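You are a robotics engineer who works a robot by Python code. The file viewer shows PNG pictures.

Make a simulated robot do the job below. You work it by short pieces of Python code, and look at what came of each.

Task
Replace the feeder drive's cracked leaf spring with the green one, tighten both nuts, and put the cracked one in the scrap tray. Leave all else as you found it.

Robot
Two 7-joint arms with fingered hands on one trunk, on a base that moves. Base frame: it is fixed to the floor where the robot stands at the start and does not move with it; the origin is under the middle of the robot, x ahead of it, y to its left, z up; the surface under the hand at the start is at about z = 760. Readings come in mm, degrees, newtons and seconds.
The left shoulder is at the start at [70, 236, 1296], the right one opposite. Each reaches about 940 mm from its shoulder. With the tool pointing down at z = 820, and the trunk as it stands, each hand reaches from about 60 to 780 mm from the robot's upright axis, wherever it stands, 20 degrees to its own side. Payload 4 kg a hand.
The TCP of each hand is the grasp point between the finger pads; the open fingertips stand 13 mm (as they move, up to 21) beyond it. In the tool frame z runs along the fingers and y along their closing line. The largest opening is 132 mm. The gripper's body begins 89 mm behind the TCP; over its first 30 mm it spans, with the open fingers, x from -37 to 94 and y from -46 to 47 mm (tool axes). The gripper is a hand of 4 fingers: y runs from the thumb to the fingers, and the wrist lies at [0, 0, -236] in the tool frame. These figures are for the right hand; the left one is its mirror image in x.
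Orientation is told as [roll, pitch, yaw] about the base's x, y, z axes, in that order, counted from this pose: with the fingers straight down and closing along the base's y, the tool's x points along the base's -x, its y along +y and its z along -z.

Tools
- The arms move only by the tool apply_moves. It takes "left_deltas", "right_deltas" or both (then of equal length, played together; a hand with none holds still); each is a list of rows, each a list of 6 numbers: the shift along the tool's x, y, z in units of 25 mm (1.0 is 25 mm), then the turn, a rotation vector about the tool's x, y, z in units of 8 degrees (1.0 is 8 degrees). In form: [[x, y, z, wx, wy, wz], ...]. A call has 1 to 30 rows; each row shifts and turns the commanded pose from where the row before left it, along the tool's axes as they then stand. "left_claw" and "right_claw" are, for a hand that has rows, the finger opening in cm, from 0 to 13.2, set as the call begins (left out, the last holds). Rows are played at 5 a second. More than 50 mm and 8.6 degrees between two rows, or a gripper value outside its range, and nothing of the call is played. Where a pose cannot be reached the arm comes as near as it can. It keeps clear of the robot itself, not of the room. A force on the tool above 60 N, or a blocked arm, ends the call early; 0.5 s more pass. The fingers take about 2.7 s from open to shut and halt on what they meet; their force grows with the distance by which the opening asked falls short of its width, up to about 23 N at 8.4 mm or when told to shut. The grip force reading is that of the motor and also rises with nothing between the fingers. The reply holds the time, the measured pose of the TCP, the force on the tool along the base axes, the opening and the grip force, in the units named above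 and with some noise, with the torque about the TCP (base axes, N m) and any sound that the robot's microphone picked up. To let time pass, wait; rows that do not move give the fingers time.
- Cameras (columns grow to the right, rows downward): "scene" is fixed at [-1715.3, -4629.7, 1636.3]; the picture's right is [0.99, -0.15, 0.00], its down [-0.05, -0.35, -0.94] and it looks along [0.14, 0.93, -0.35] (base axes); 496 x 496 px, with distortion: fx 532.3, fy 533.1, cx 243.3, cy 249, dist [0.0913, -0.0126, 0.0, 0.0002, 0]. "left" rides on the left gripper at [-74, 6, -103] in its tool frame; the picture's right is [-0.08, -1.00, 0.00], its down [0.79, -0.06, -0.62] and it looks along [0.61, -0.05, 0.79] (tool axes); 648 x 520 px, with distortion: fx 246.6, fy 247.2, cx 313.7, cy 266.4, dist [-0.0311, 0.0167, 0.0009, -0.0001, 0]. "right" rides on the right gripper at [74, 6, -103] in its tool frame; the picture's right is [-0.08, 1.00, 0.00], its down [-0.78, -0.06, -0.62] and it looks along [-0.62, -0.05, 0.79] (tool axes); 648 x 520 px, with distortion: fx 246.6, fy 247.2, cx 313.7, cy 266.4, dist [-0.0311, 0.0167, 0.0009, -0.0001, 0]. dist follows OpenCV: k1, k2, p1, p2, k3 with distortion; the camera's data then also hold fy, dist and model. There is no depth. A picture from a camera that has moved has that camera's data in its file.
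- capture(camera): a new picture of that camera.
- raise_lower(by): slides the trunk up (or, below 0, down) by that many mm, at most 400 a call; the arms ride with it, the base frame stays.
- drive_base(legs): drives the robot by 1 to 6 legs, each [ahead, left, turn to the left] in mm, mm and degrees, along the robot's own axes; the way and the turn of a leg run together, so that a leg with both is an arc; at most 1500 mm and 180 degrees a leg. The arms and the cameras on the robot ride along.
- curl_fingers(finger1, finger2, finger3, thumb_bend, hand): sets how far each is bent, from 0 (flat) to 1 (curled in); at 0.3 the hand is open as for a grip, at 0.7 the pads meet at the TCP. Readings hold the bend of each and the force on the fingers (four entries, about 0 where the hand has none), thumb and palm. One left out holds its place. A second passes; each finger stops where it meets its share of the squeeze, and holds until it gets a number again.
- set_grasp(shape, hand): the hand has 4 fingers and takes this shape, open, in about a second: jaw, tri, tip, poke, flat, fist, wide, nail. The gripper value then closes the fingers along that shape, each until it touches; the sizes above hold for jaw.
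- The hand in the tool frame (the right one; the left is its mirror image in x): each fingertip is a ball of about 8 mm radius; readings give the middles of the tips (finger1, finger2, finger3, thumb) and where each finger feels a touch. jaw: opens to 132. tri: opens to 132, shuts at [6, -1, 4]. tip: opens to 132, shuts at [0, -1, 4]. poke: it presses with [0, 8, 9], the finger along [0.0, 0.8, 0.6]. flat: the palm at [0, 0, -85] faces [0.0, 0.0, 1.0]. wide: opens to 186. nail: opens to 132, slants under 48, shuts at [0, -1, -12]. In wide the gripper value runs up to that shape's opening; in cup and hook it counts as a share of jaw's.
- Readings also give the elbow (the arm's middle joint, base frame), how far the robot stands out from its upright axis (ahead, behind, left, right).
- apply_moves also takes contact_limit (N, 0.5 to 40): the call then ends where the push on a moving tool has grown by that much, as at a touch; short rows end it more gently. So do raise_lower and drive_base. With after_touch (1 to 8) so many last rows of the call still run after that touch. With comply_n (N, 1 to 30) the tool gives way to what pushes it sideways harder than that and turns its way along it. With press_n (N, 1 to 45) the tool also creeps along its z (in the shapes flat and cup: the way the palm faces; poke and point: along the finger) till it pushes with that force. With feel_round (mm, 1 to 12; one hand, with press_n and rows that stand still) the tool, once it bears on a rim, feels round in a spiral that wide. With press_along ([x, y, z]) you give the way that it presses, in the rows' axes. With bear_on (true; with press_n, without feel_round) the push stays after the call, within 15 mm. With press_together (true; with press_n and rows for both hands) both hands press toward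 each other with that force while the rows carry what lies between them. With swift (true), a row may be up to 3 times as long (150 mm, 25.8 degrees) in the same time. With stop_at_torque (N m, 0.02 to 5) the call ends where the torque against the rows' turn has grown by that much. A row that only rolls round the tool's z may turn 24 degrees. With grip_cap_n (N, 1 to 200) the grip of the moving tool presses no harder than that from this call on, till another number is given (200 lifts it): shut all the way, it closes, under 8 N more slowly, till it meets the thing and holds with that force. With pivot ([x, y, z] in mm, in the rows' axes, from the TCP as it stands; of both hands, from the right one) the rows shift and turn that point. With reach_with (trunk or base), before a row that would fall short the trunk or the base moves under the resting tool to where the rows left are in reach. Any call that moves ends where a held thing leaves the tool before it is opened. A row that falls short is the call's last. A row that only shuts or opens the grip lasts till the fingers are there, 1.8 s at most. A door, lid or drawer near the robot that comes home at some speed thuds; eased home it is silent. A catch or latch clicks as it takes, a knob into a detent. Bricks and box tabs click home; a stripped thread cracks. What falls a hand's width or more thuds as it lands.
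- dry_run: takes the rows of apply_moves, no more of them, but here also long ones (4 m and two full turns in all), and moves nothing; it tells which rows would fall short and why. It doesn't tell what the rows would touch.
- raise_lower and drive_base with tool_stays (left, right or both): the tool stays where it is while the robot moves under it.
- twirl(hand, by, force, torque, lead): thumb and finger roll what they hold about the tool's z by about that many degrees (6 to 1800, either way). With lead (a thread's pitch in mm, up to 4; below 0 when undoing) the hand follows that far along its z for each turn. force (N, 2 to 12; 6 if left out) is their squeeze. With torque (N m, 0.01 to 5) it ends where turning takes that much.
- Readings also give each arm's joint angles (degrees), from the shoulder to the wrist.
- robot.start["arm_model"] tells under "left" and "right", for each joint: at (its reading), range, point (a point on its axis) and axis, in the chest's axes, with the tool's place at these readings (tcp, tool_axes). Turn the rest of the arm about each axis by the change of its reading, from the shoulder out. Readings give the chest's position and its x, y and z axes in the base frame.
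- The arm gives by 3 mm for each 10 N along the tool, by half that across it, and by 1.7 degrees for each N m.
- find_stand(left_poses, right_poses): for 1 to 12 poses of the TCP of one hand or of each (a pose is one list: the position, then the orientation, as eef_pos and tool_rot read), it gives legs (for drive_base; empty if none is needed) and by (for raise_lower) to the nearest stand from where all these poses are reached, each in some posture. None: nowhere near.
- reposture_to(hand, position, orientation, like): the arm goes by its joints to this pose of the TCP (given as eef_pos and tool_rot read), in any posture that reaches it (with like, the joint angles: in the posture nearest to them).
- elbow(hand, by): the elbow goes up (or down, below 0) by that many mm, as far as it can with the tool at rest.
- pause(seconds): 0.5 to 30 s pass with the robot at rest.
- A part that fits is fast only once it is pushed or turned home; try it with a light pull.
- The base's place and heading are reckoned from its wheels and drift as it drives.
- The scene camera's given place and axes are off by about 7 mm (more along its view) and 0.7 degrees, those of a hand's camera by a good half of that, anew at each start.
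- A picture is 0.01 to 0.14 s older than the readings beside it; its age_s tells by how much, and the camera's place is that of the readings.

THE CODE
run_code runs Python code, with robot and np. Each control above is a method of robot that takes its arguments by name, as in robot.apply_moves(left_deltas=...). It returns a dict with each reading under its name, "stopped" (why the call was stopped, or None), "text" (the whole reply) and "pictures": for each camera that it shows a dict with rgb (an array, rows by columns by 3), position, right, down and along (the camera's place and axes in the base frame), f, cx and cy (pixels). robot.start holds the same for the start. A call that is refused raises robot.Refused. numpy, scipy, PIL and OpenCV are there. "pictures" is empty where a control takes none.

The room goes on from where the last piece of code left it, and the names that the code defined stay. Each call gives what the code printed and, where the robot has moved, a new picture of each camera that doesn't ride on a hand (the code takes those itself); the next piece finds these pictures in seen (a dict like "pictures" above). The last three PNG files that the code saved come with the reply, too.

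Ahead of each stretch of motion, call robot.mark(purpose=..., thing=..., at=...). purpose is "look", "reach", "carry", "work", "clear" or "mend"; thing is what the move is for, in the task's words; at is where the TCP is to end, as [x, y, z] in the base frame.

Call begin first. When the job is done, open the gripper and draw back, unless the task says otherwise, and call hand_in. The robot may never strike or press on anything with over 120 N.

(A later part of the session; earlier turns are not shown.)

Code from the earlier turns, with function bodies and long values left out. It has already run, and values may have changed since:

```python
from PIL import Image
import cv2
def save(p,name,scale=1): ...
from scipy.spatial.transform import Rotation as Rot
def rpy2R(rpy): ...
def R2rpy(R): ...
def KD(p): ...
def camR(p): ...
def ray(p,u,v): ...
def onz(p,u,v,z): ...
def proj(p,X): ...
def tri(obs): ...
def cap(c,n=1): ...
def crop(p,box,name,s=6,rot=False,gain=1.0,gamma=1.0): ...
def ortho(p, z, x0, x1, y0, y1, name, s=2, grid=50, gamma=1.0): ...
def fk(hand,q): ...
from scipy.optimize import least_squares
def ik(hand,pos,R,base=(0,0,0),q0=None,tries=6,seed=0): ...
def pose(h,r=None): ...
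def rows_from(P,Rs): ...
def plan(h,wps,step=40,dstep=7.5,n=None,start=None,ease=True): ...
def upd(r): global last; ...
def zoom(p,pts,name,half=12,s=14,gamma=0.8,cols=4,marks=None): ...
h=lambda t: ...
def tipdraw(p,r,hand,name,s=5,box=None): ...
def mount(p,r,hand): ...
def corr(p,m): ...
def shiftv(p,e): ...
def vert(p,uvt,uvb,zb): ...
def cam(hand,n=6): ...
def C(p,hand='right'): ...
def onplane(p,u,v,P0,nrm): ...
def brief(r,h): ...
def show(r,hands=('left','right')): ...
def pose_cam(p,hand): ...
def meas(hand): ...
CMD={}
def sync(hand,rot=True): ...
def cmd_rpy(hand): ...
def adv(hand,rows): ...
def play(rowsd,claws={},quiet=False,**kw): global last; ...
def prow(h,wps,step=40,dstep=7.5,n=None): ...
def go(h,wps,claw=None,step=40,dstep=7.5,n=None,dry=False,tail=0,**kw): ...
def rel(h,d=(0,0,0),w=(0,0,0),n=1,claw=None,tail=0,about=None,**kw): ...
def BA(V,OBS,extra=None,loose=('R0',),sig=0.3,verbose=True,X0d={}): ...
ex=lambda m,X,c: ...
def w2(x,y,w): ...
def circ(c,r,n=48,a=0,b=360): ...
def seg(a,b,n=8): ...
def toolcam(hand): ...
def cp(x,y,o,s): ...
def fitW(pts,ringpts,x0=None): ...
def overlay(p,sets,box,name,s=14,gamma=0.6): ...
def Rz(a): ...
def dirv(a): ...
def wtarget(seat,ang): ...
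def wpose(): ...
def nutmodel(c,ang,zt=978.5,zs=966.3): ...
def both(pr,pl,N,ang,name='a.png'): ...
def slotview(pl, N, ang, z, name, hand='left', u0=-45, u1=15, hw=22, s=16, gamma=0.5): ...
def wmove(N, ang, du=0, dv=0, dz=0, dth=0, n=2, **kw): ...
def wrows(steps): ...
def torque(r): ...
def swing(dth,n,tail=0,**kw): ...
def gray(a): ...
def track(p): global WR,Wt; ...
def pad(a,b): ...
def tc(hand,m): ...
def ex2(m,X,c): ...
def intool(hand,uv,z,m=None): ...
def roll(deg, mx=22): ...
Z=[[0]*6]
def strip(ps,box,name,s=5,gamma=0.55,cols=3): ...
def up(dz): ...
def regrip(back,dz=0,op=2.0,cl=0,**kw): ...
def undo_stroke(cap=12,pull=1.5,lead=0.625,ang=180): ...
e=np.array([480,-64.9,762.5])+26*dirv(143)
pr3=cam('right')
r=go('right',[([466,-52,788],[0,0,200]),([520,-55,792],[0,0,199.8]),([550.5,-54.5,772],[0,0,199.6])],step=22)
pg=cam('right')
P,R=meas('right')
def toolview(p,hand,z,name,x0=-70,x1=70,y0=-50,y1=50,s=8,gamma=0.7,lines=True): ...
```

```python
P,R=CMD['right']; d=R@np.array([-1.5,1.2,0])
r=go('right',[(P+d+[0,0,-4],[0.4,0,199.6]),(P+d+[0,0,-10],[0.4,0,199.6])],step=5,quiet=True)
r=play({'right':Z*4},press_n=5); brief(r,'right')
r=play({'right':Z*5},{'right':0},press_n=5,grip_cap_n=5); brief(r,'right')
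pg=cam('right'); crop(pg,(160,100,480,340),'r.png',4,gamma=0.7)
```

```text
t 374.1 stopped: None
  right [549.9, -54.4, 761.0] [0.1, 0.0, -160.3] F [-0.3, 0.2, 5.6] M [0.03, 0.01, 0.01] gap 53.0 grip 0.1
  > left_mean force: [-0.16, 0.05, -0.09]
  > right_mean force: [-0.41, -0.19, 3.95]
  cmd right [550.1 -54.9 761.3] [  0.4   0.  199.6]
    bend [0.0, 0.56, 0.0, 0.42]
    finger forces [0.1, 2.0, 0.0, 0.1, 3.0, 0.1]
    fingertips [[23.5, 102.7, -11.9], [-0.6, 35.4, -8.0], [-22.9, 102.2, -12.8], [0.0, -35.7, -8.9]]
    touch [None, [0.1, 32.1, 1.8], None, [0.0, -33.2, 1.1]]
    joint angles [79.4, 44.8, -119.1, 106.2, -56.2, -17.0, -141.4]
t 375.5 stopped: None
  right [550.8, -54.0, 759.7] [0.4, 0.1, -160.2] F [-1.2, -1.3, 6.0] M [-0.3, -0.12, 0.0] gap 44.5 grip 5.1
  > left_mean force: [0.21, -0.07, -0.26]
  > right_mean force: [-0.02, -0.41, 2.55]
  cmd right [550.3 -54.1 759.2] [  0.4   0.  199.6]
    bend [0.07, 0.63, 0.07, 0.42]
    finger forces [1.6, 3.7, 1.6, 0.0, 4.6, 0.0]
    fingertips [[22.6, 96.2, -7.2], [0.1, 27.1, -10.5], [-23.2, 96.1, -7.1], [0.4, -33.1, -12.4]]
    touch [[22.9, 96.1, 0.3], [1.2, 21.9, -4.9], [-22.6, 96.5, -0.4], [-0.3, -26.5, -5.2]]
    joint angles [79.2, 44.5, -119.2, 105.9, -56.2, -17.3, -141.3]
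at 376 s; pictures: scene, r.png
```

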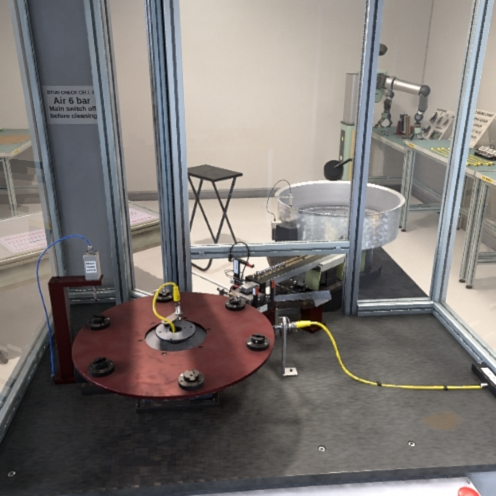

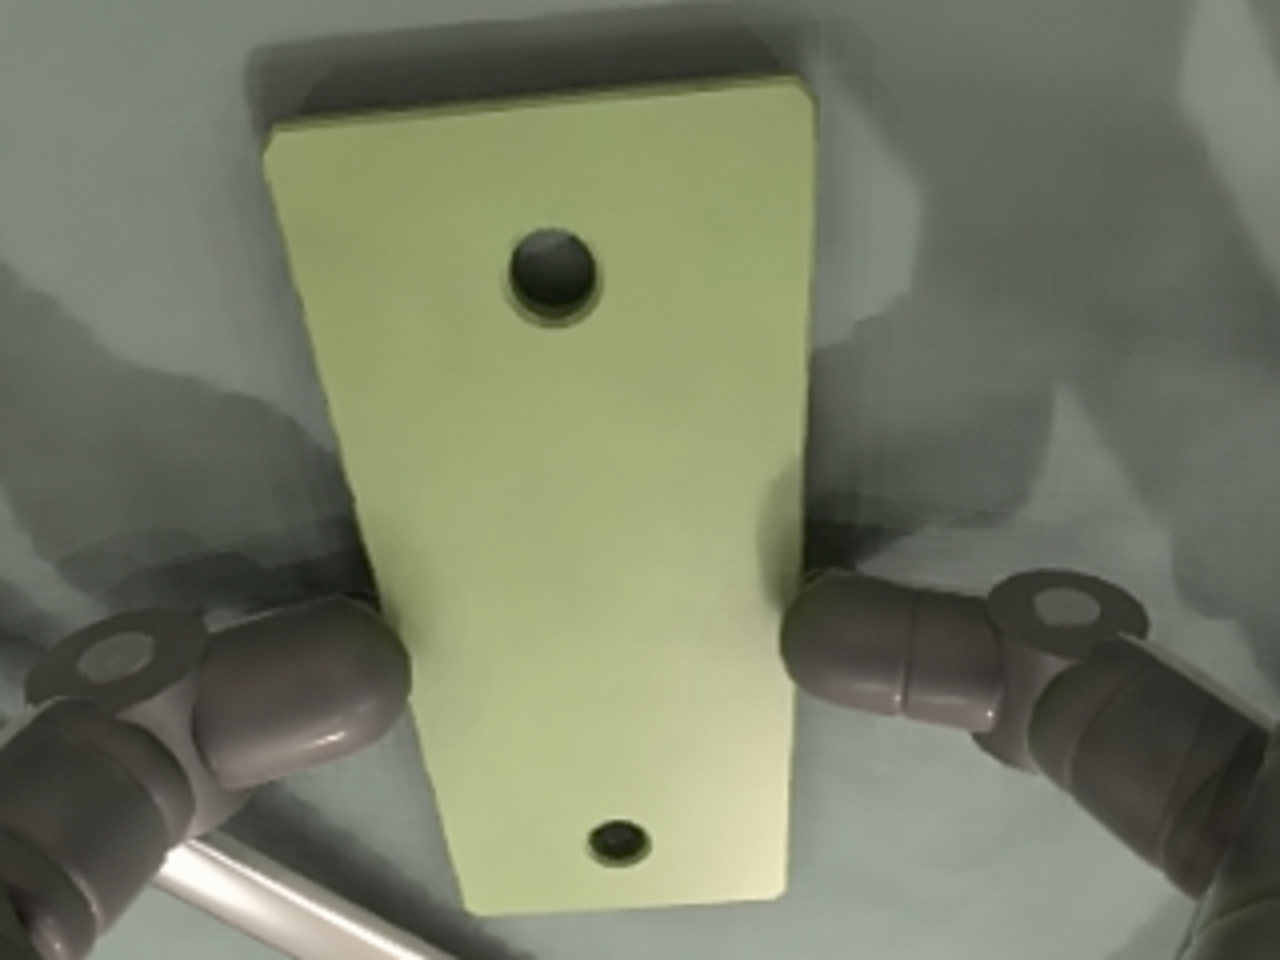

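```python
r=play({'right':up(-1.2)+up(-1.0)+Z*2}); brief(r,'right')
pg=cam('right'); crop(pg,(160,100,480,340),'r.png',4,gamma=0.7)
```

```text
t 376.4 stopped: None
  right [551.1, -54.3, 759.3] [0.7, -0.1, -160.2] F [-2.2, -2.8, 12.3] M [-0.36, -0.13, -0.02] gap 44.5 grip 5.7
  > left_mean force: [0.3, -0.28, 0.04]
  > right_mean force: [-1.98, -2.52, 12.26]
  cmd right [550.3 -54.1 757. ] [  0.4   0.  199.6]
    bend [0.08, 0.63, 0.08, 0.42]
    finger forces [2.0, 6.8, 2.4, 0.0, 6.6, 0.0]
    fingertips [[22.5, 95.0, -6.3], [0.1, 27.1, -10.5], [-23.4, 95.2, -6.4], [0.4, -33.1, -12.4]]
    touch [[23.5, 94.8, 0.9], [0.2, 22.9, -5.0], [-23.0, 95.0, 0.9], [0.0, -27.0, -5.0]]
    joint angles [79.2, 44.1, -119.2, 105.7, -56.4, -17.6, -141.0]
at 376 s; pictures: scene, r.png
```

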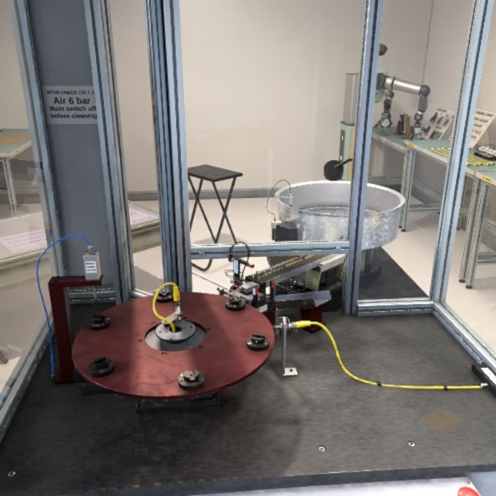

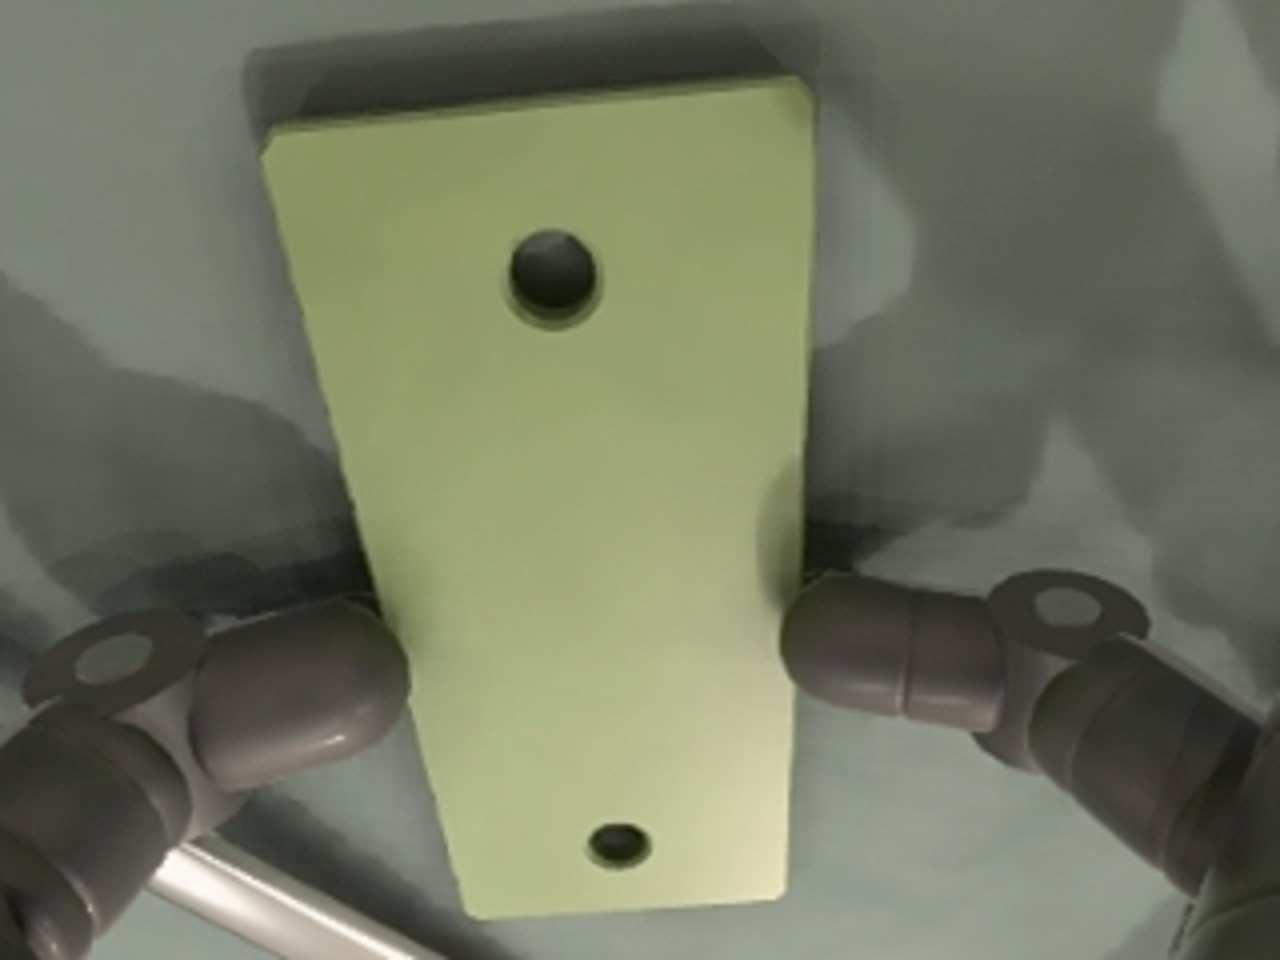

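```python
robot.mark(purpose='carry',thing='green leaf spring',at=[616.5,353.5,957])
r=play({'right':up(3)+up(5)+up(5)+Z*2}); brief(r,'right')
pg2=cam('right'); crop(pg2,(160,100,480,340),'r.png',4,gamma=0.7)
```

```text
t 377.8 stopped: None
  right [550.0, -54.5, 768.4] [0.1, -0.1, -160.3] F [0.0, 0.1, -0.2] M [0.03, 0.02, -0.01] gap 44.0 grip 4.8
  > left_mean force: [0.26, 0.34, 0.08]
  > right_mean force: [-0.22, -0.08, -0.41]
  cmd right [550.3 -54.  770. ] [  0.4   0.  199.6]
    bend [0.12, 0.62, 0.12, 0.42]
    finger forces [0.0, 3.1, 0.1, 0.1, 3.0, 0.0]
    fingertips [[22.9, 91.6, -3.3], [0.1, 27.1, -10.5], [-22.4, 90.5, -3.2], [0.4, -33.1, -12.4]]
    touch [None, [-0.1, 23.2, -3.6], None, [0.1, -27.1, -2.9]]
    joint angles [80.1, 45.2, -118.7, 107.1, -57.2, -16.8, -140.8]
at 378 s; pictures: scene, r.png
```

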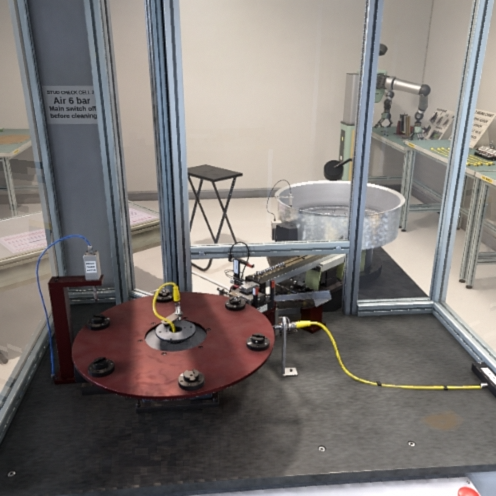

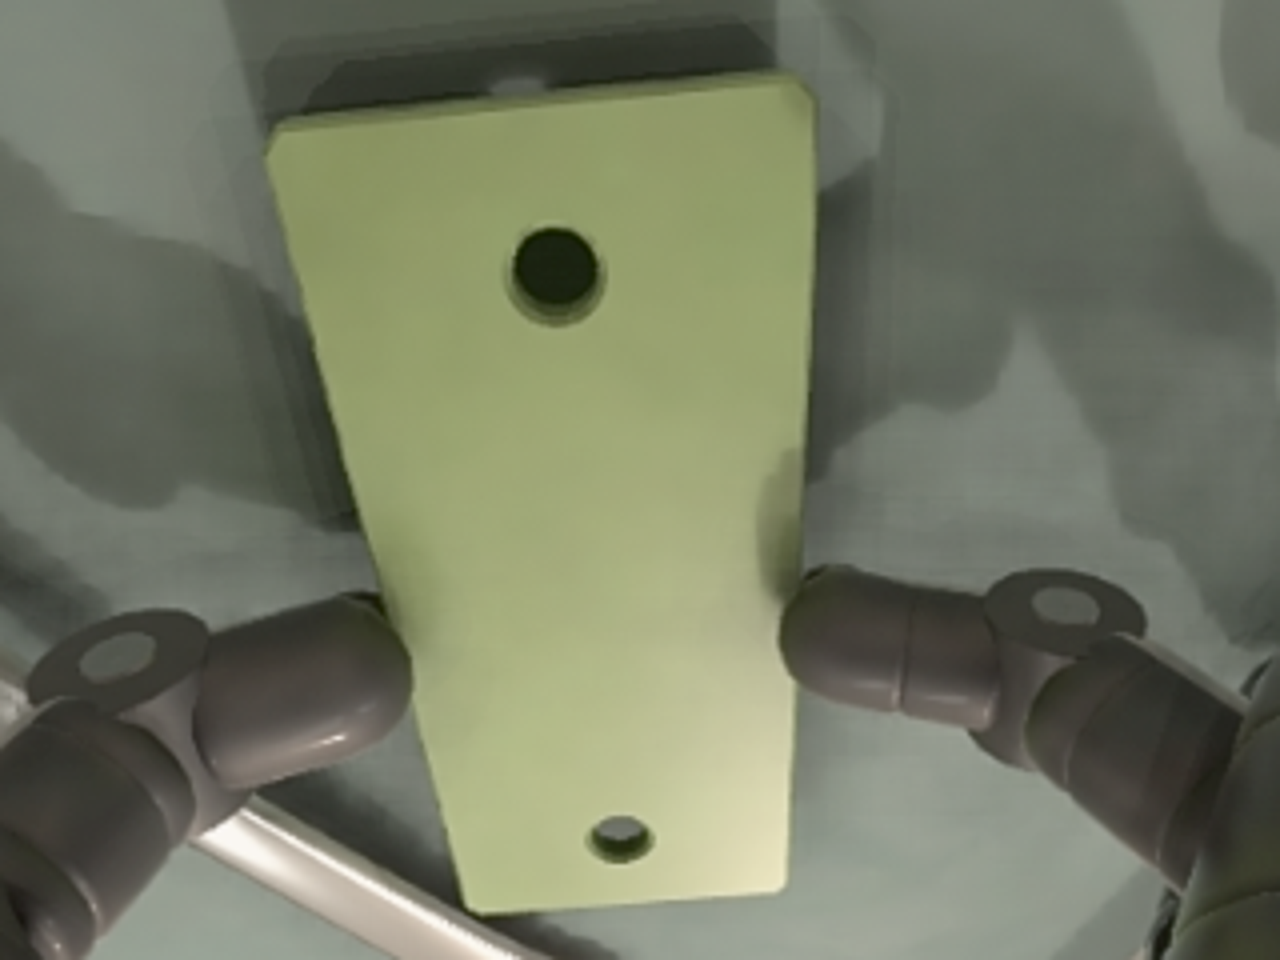

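```python
def holes(p,seeds,rad=9):
    out=[]
    for (u,v) in seeds:
        u0,v0=int(round(u)),int(round(v))
        out.append((u0,v0))
    return out
def shift(p0,p1,box,m=6,S=6):
    t=cv2.resize(gray(p0['rgb'][box[1]:box[3],box[0]:box[2]]),None,fx=S,fy=S,interpolation=cv2.INTER_CUBIC)
    im=cv2.resize(gray(p1['rgb'][box[1]-m:box[3]+m,box[0]-m:box[2]+m]),None,fx=S,fy=S,interpolation=cv2.INTER_CUBIC)
    cc=cv2.matchTemplate(im,t,cv2.TM_CCOEFF_NORMED); _,mx,_,loc=cv2.minMaxLoc(cc)
    return round(loc[0]/S-m,2),round(loc[1]/S-m,2),round(mx,2)
r=play({'right':up(4)+up(4)+Z*3},{'right':0},grip_cap_n=10); brief(r,'right')
pg3=cam('right')
BX=[(280,150,318,187),(303,298,328,321)]
print([shift(pg2,pg3,b) for b in BX])
r=robot.pause(seconds=2); last=r; brief(r,'right')
pg4=cam('right'); print([shift(pg3,pg4,b) for b in BX])
crop(pg4,(160,100,480,340),'r.png',4,gamma=0.7)
```

```text
t 378.9 stopped: None
  right [549.9, -56.4, 776.1] [0.1, -0.1, -160.3] F [0.0, 0.2, -0.7] M [0.02, 0.01, 0.02] gap 39.5 grip 10.6
  > left_mean force: [0.01, -0.15, 0.09]
  > right_mean force: [-0.02, -0.18, -0.35]
  cmd right [550.3 -54.  778. ] [  0.4   0.  199.6]
    bend [0.15, 0.62, 0.2, 0.42]
    finger forces [0.0, 8.1, 0.0, 0.0, 7.9, 0.0]
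    fingertips [[22.7, 89.2, -0.7], [0.3, 28.9, -10.0], [-22.3, 83.7, 0.9], [-0.5, -32.3, -12.0]]
    touch [None, [0.1, 22.7, -2.7], None, [-0.1, -26.4, -2.3]]
    joint angles [81.0, 45.7, -118.4, 108.1, -58.2, -16.4, -140.2]
[(1.5, -0.17, 1.0), (1.0, 0.0, 0.99)]
    bend [0.15, 0.62, 0.26, 0.42]
    finger forces [0.0, 8.1, 0.1, 0.1, 7.9, 0.0]
    fingertips [[22.7, 89.2, -0.7], [0.3, 28.9, -10.0], [-23.2, 77.9, 3.5], [-0.5, -32.3, -12.0]]
    touch [None, [1.0, 24.1, -3.2], None, [0.3, -26.4, -3.2]]
    joint angles [81.0, 45.7, -118.4, 108.1, -58.2, -16.4, -140.2]
[(0.0, 0.0, 1.0), (0.0, 0.0, 1.0)]
at 381 s; pictures: scene, r.png
```

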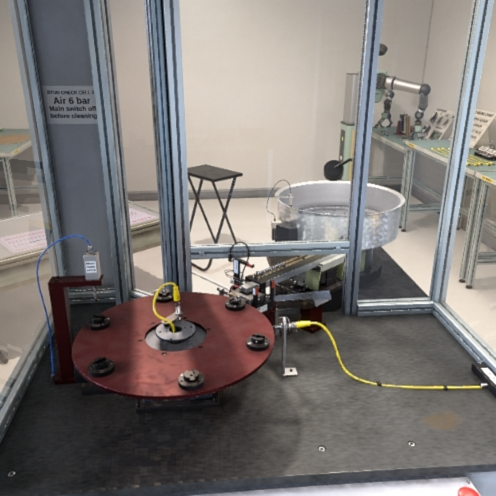

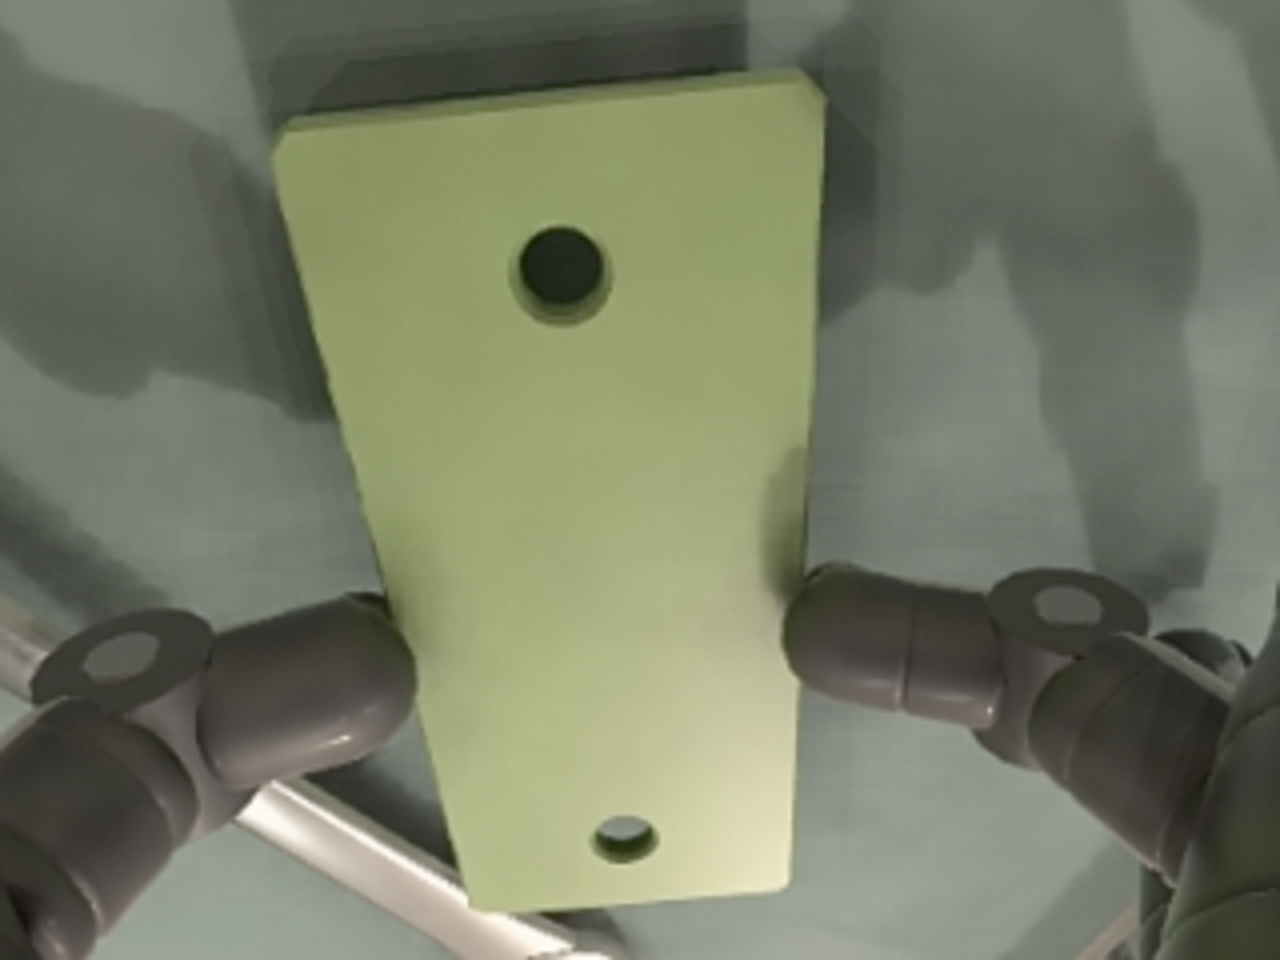

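```python
wp=[([552,-40,850],[0,0,190]),([565,130,975],[0,0,135]),([580,305,1003],[0,0,87])]
go('right',wp,step=32,dry=True)
go('right',wp+[([616.5,353.5,985],[0,0,87]),([616.5,353.5,958],[0,0,87])],step=45,dry=True)
```

```text
18 every row is in reach
right fingertips at the last pose, as now bent (base frame): [[488.0, 283.0, 1005.0], [550.0, 303.0, 1014.0], [502.0, 329.0, 1001.0], [610.0, 300.0, 1016.0]]
19 every row is in reach
right fingertips at the last pose, as now bent (base frame): [[524.0, 332.0, 960.0], [586.0, 352.0, 970.0], [538.0, 377.0, 957.0], [646.0, 349.0, 972.0]]
at 381 s; pictures: scene
```

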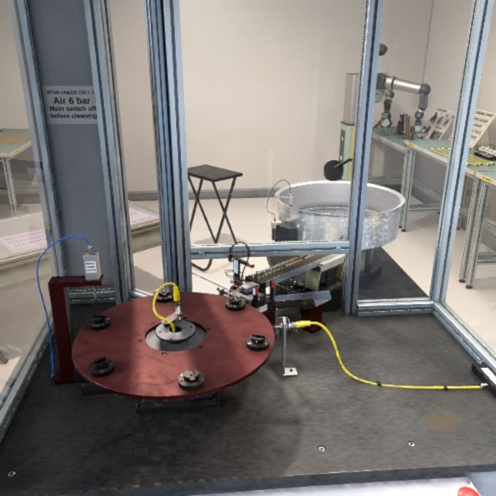

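```python
wp=[([552,-40,850],[0,0,190]),([560,135,975],[0,0,135]),([570,325,1000],[0,0,87])]
r=go('right',wp,step=32); brief(r,'right')
ps1=cam('right'); save(ps1,'r.png',2); print([shift(pg4,ps1,b) for b in BX])
c=C(ps1); print(proj(c,[[614.4,313.6,975.5],[618.6,393.4,975.5]]))
zoom(ps1,proj(c,[[614.4,313.6,975.5],[618.6,393.4,975.5]]),'z.png',half=22,s=12,cols=2,gamma=0.6)
```

```text
t 385.1 stopped: None
  right [568.9, 323.3, 1001.9] [0.1, -0.7, 87.2] F [0.9, -0.5, -0.6] M [0.03, -0.01, -0.01] gap 39.5 grip 10.4
  cmd right [ 570.  325. 1000.] [ 0.  0. 87.]
    bend [0.15, 0.62, 0.26, 0.42]
    finger forces [0.0, 7.6, 0.0, 0.1, 7.4, 0.1]
    fingertips [[22.7, 89.2, -0.7], [0.3, 28.9, -10.0], [-23.2, 77.9, 3.5], [-0.5, -32.3, -12.0]]
    touch [None, [-0.3, 24.0, -3.3], None, [0.3, -26.0, -3.0]]
    joint angles [106.9, -9.9, -105.0, 86.9, -72.2, 17.4, 10.4]
[(-1.0, -2.67, 0.63), (0.17, 0.17, 0.79)]
[[232.58128484 220.2019773 ]
 [261.1136282  312.12848866]]
at 385 s; pictures: scene, r.png, z.png
```

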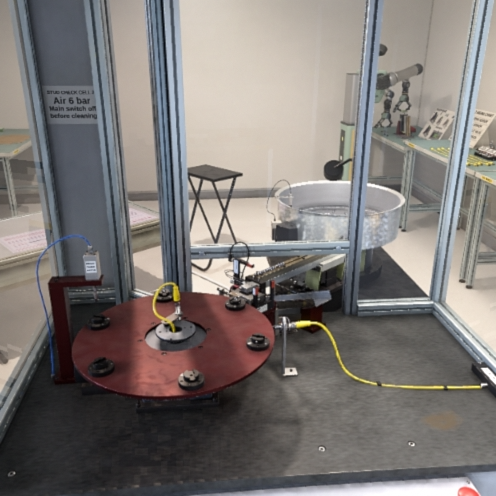

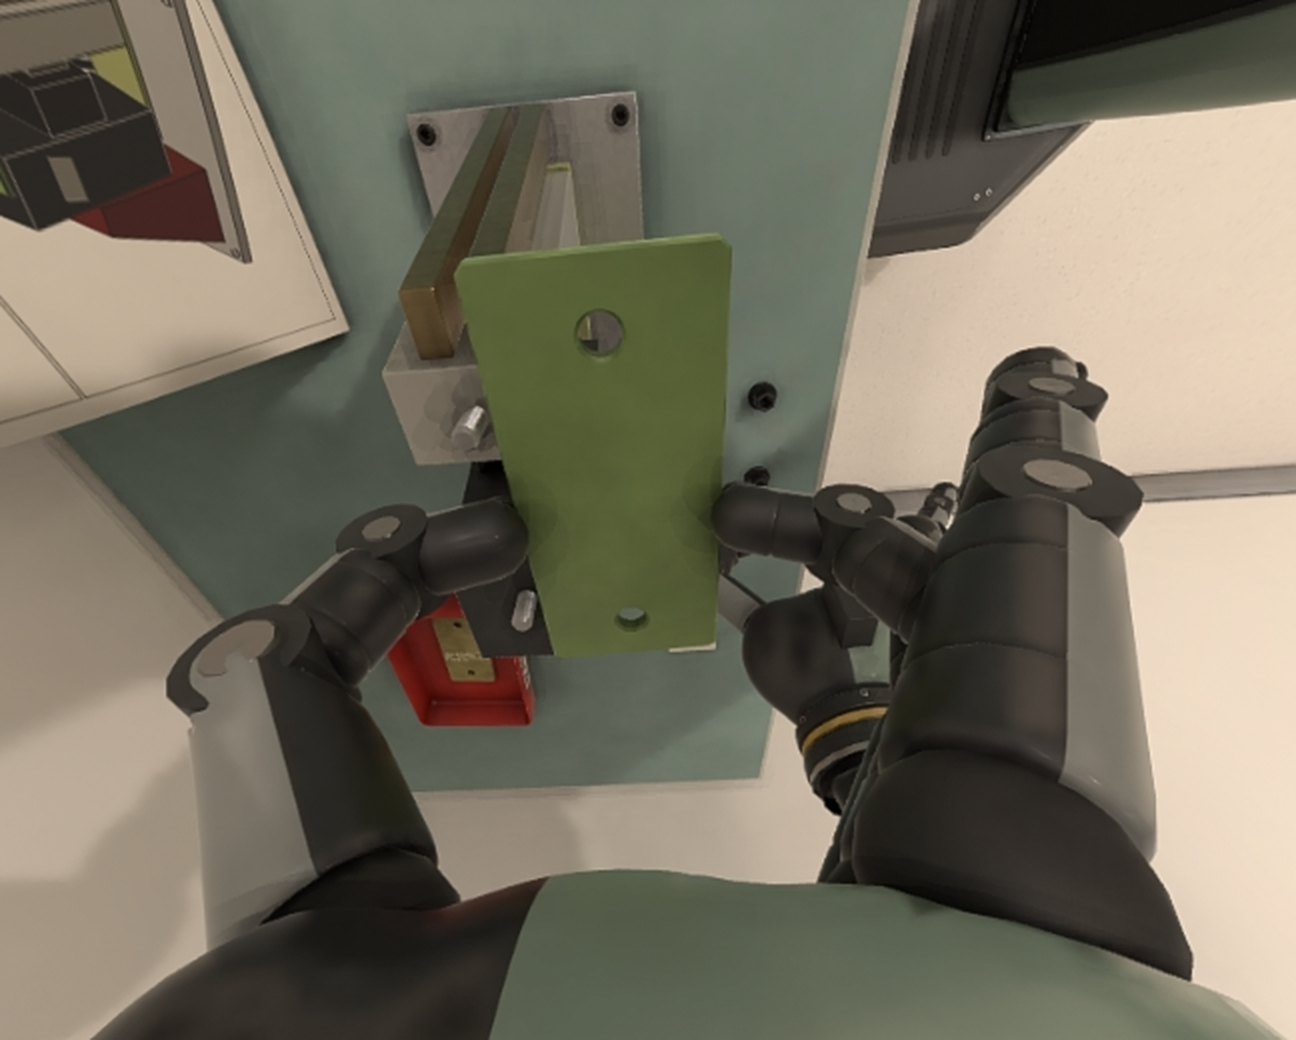

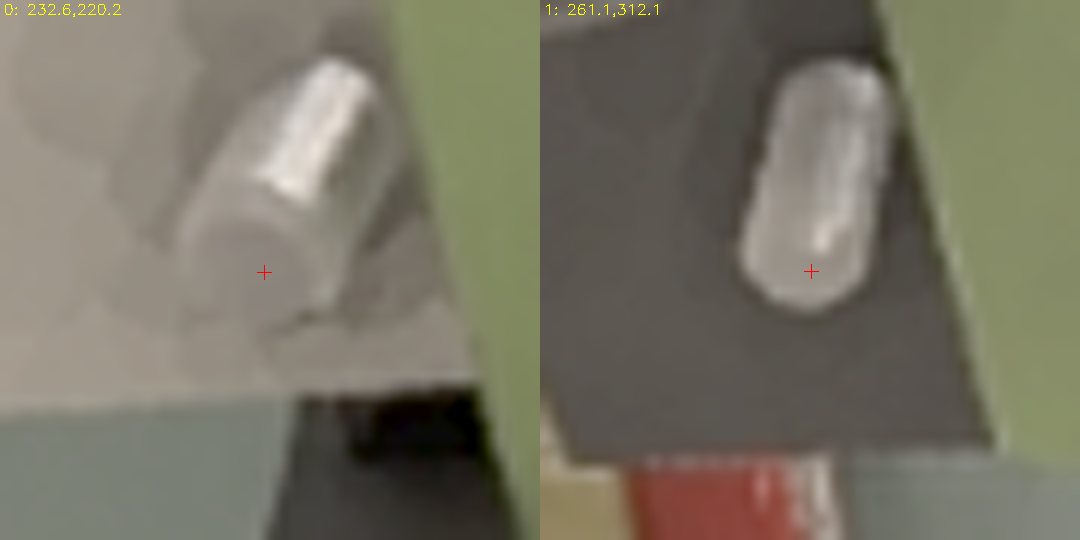

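```python
from scipy.ndimage import map_coordinates, gaussian_filter
def greenness(p):
    a=p['rgb'].astype(float); return (a[...,1]-a[...,2])/(a.sum(2)/3+10)
def fitplate(p,hand='right',x0=(0,-1.5,-4.3,0,0,0)):
    c=toolcam(hand); G=gaussian_filter(greenness(p),0.5); x=np.array(x0,float)
    pts=[];nr=[]
    for xx in list(np.arange(-50,-24,4))+list(np.arange(16,52,4)):
        pts+= [[xx,25,0],[xx,-25,0]]; nr+=[[0,1,0],[0,-1,0]]
    for yy in np.arange(-20,21,4):
        pts+=[[-55,yy,0],[55,yy,4.3]]; nr+=[[-1,0,0],[1,0,0]]
    pts=np.array(pts,float); nr=np.array(nr,float)
    def T(x): return Rot.from_euler('xyz',x[3:],degrees=True).as_matrix(),x[:3]
    for it in range(3):
        R,t=T(x); obs=[];N=[]
        for P,n in zip(pts,nr):
            u0=proj(c,R@P+t)[0]; u1=proj(c,R@(P+n)+t)[0]; tt=proj(c,R@(P+np.cross(n,[0,0,1]))+t)[0]-u0
            nn=np.array([tt[1],-tt[0]]); nn/=np.linalg.norm(nn); nn*=np.sign(nn@(u1-u0))
            s=np.arange(-4,4.01,0.1); g=map_coordinates(G,[u0[1]+s*nn[1],u0[0]+s*nn[0]],order=3); d=-np.gradient(g); d=np.clip(d-0.3*d.max(),0,None)
            obs.append(u0+nn*(d@s/d.sum())); N.append(nn)
        obs=np.array(obs);N=np.array(N)
        def f(x):
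            R,t=T(x); return np.r_[((proj(c,pts@R.T+t)-obs)*N).sum(1),0.1*x[3],0.1*x[4]]
        s=least_squares(f,x,loss='soft_l1',f_scale=0.3); x=s.x
    R,t=T(x); print('plate',x.round(2),'rms',np.std(s.fun).round(2)); return R,t,x
Rp,tp,xp=fitplate(ps1)
H=np.array([[40,0,0],[-40,0,0]])@Rp.T+tp; print(H.round(2))
th=np.radians(np.arange(0,360,15)); circ=np.c_[np.cos(th),np.sin(th),0*th]
tcR=toolcam('right')
sets=[((np.array([s*40,0,0])+4.5*circ)@Rp.T+tp,(255,0,0)) for s in (1,-1)]
a=overlay(tcR|{'rgb':ps1['rgb']},sets,(282,148,318,184),None,14); b=overlay(tcR|{'rgb':ps1['rgb']},sets,(298,291,334,327),None,14)
Image.fromarray(np.hstack([a,b])).save('z.png')
P,R=meas('right'); print(P,R2rpy(R))
nz=R.T@np.array([0,0,1.])
for dz in [-1,0,1]:
    o=nz*(975.5+dz-P[2])
    A=onplane(tcR,231.5,219.9,o,nz); B=onplane(tcR,260.6,312.0,o,nz)
    print(dz,A.round(2),B.round(2),np.linalg.norm(A-B).round(2),(P+R@A).round(1),(P+R@B).round(1))
```

```text
plate [ 0.61 -1.28 -3.37  2.8  -0.07  0.1 ] rms 0.33
[[ 40.61  -1.21  -3.32]
 [-39.39  -1.35  -3.42]]
[ 569.05752209  322.4695345  1002.28097568] [ 7.16952111e-02 -6.45510655e-01  8.72203643e+01]
-1 [  6.09 -46.36  27.66] [-74.34 -46.54  28.56] 80.43 [615.  314.5 974.5] [619.1 394.8 974.5]
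0 [  6.57 -45.95  26.65] [-73.23 -46.13  27.55] 79.81 [614.6 314.  975.5] [618.7 393.7 975.5]
1 [  7.06 -45.54  25.65] [-72.12 -45.72  26.54] 79.18 [614.2 313.5 976.5] [618.2 392.6 976.5]
at 385 s; pictures: z.png
```

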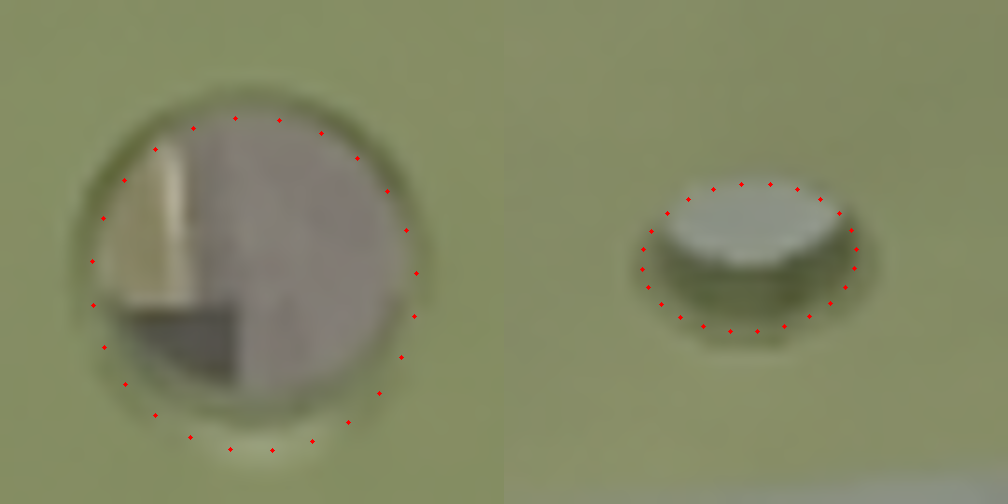

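```python
o=nz*(975.5-P[2]); A=P+R@onplane(tcR,231.5,219.9,o,nz); B=P+R@onplane(tcR,260.6,312.0,o,nz)
tp=np.array([0.6,-1.3,-3.6]); mid=(A+B)/2
Rt=rpy2R([0,0,87.1]); Pt=mid+[0,0,4.3+3]-Rt@tp; print(Pt)
Pc,_=CMD['right']; d=Pt-P; e1=cmd_rpy('right')+[0,0.6,-0.1]
r=go('right',[(Pc+d*[0.85,0.85,0.4],e1),(Pc+d,e1)],step=14,tail=1); 
ps2=cam('right'); P2,R2=meas('right'); print(P2,R2rpy(R2))
crop(ps2,(220,110,380,340),'r.png',5,gamma=0.7)
```

```text
[615.3707365  354.49532228 979.2       ]
t 386.8 stopped: None
  right [614.9, 355.9, 978.7] [0.0, 0.1, 86.9] F [0.8, -0.1, 0.0] M [-0.03, -0.04, 0.03] gap 39.5 grip 9.9
  cmd right [616.3 357.  976.9] [-0.   0.6 86.9]
[615.20500715 355.20903452 978.79710247] [-0.0991816   0.09817827 86.86720652]
at 387 s; pictures: scene, r.png
```

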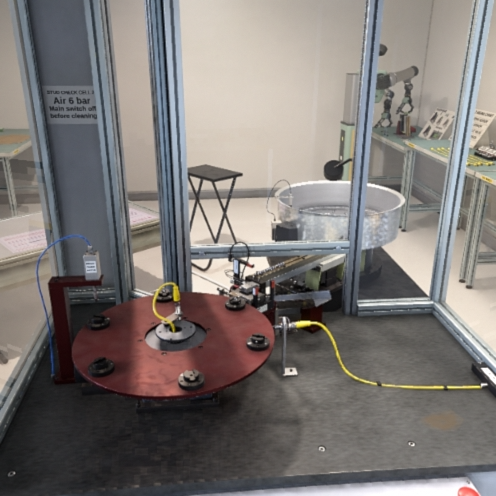

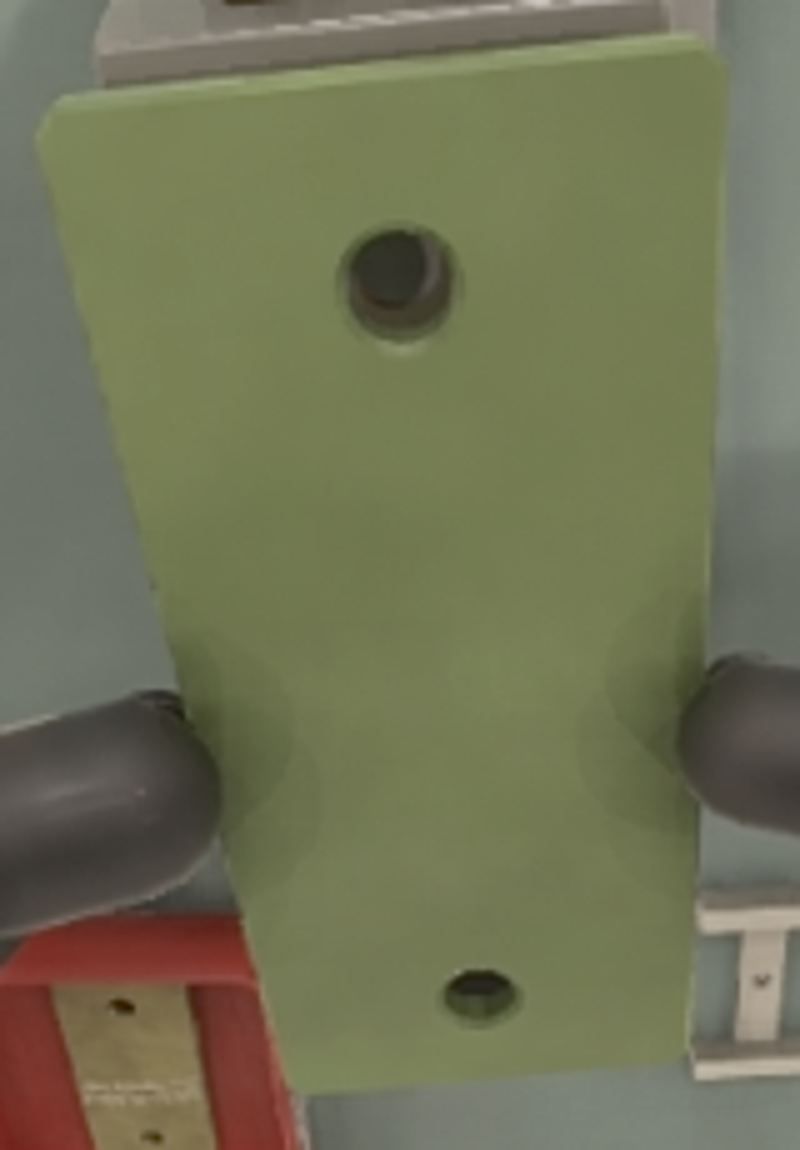

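```python
def holeview(p,zs,name):
    tiles=[]
    for s,box in ((1,(282,148,318,184)),(-1,(298,291,334,327))):
        hc=np.array([s*40,0,0])+tp
        sets=[(hc+5*circ,(255,0,0)),(hc+[0,0,4.3]+4.5*circ,(255,255,0)),(hc*[1,1,0]+[0,0,zs]+3.1*circ,(0,255,255))]
        tiles.append(overlay(tcR|{'rgb':p['rgb']},sets,box,None,16,0.45))
    Image.fromarray(np.hstack(tiles)).save(name)
holeview(ps2,P2[2]-975.5,'z.png')
```

```text
at 387 s; pictures: z.png
```

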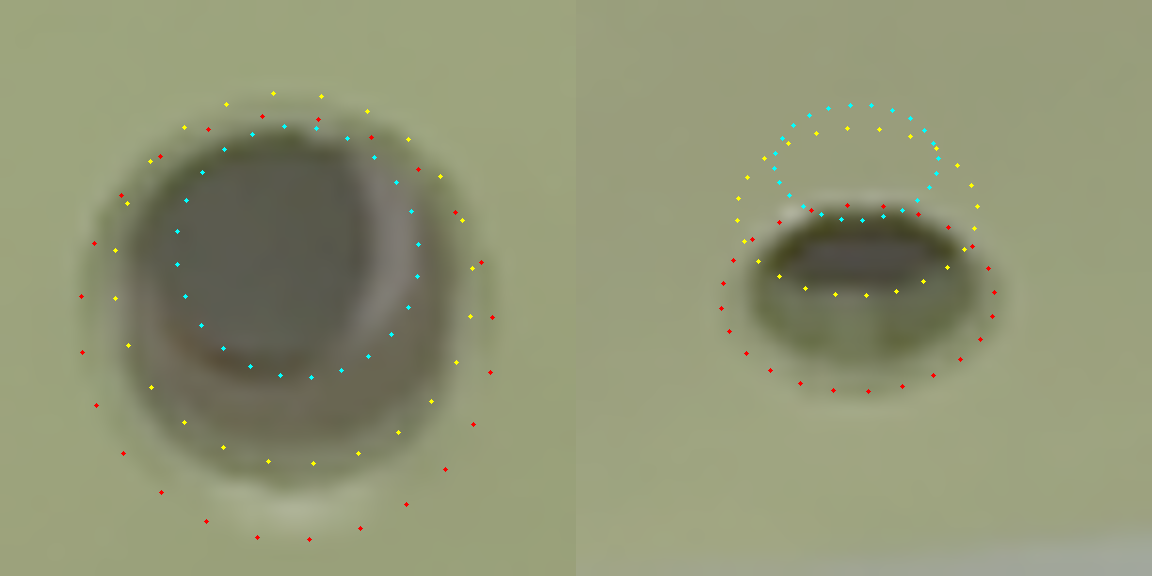

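```python
Pc,Rc=CMD['right']; d=Rc@np.array([0.3,-1.0,0]); e1=cmd_rpy('right')+[0,0,0.25]
r=go('right',[(Pc+d+[0,0,-1],e1)],n=1,tail=1,quiet=True)
r=go('right',[(Pc+d+[0,0,-20],e1)],step=2.2,contact_limit=2.5); brief(r,'right')
ps3=cam('right'); P3,R3=meas('right'); print(P3,R2rpy(R3))
save(ps3,'r.png',2); holeview(ps3,P3[2]-975.5,'z.png')
```

```text
t 389.3 stopped: stopped in row 4 (right hand): the force on the tool changed by as much as was asked; the commanded pose now lies on the row's line, as far along as the tool got
  right [615.3, 353.5, 976.1] [-0.1, 0.1, 87.3] F [0.9, 1.5, -0.1] M [0.03, 0.0, 0.02] gap 44.2 grip 10.6
  cmd right [615.7 353.4 975.7] [ 0.   0.6 87.2]
    bend [0.15, 0.63, 0.27, 0.42]
    finger forces [0.0, 8.7, 0.0, 0.1, 8.1, 0.1]
    fingertips [[22.7, 89.2, -0.7], [-0.6, 27.3, -11.3], [-22.5, 77.2, 3.2], [0.2, -33.2, -12.1]]
    touch [None, [0.1, 22.7, -3.7], None, [-0.6, -27.2, -2.4]]
    joint angles [104.2, -18.6, -111.2, 68.3, -70.6, 21.6, 0.9]
[615.68792075 353.36315055 975.71378313] [-0.10618031  0.12103685 87.33165092]
at 389 s; pictures: scene, r.png, z.png
```

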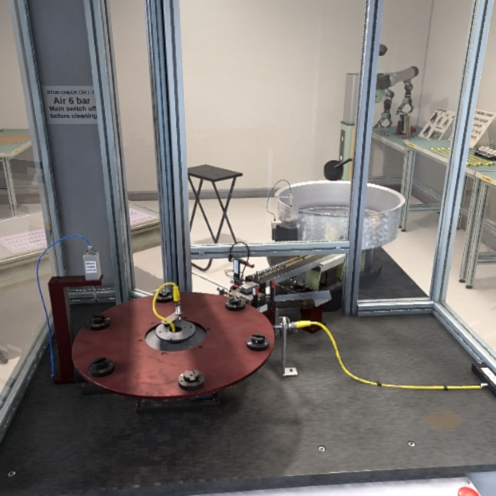

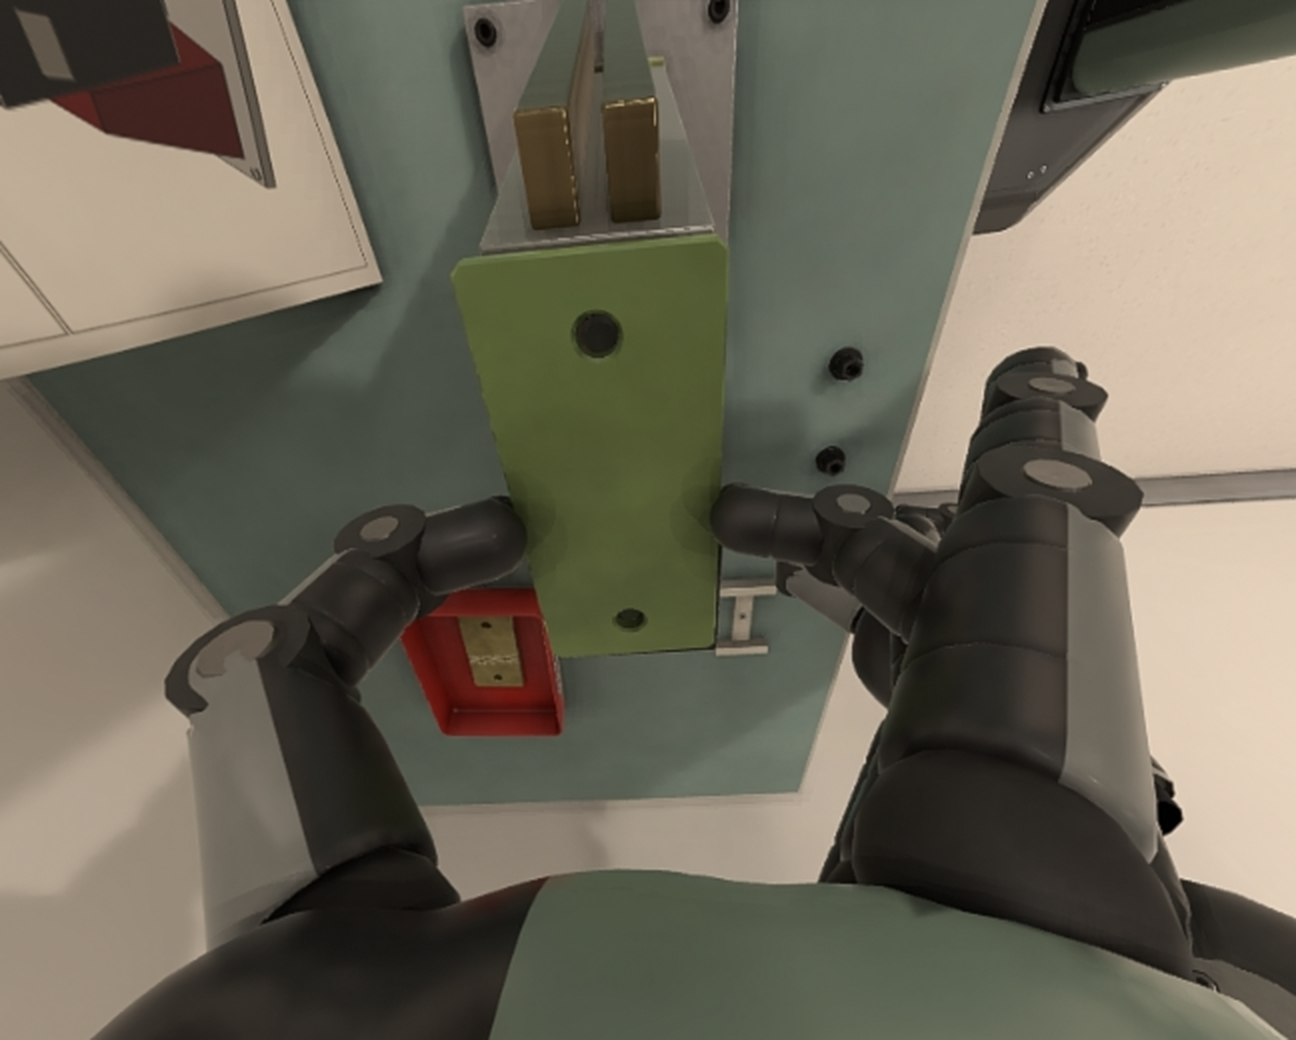

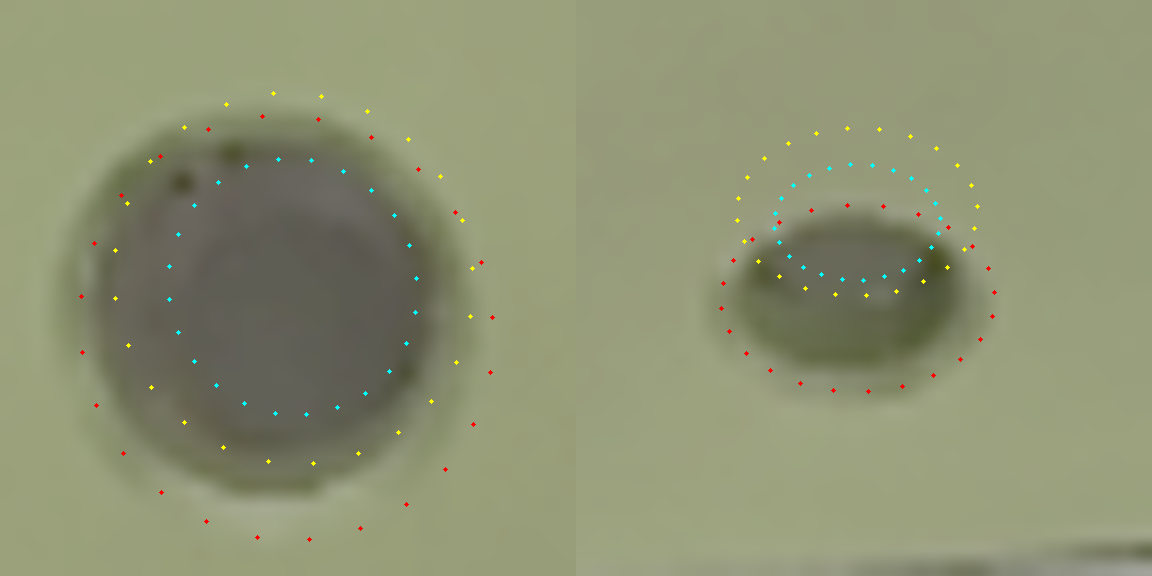

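```python
Pc,Rc=CMD['right']; e1=cmd_rpy('right')
r=go('right',[(Pc+[0,0.9,-1.0],e1),(Pc+[0,1.0,-16],e1)],step=2.2,contact_limit=4); brief(r,'right')
ps3=cam('right'); P3,R3=meas('right'); print(P3,R2rpy(R3))
crop(ps3,(200,100,400,345),'r.png',4,gamma=0.7); holeview(ps3,P3[2]-975.5,'z.png')
```

```text
t 391.3 stopped: None
  right [615.1, 354.2, 959.9] [-0.2, 0.0, 87.4] F [0.9, 2.1, 1.3] M [-0.03, 0.08, -0.05] gap 44.3 grip 10.1
  cmd right [615.7 354.4 959.7] [ 0.   0.6 87.2]
    bend [0.15, 0.63, 0.27, 0.42]
    finger forces [0.0, 9.4, 0.1, 0.1, 8.6, 0.0]
    fingertips [[22.7, 89.2, -0.7], [-0.6, 27.3, -11.3], [-22.5, 77.2, 3.2], [0.2, -33.2, -12.1]]
    touch [None, [-0.7, 23.2, -4.4], None, [0.3, -27.2, -2.7]]
    joint angles [102.6, -19.0, -112.2, 67.6, -69.7, 20.6, 0.9]
[615.89095037 353.41435427 960.06905131] [-1.77054547e-01  6.84139335e-02  8.73697729e+01]
at 391 s; pictures: scene, r.png, z.png
```

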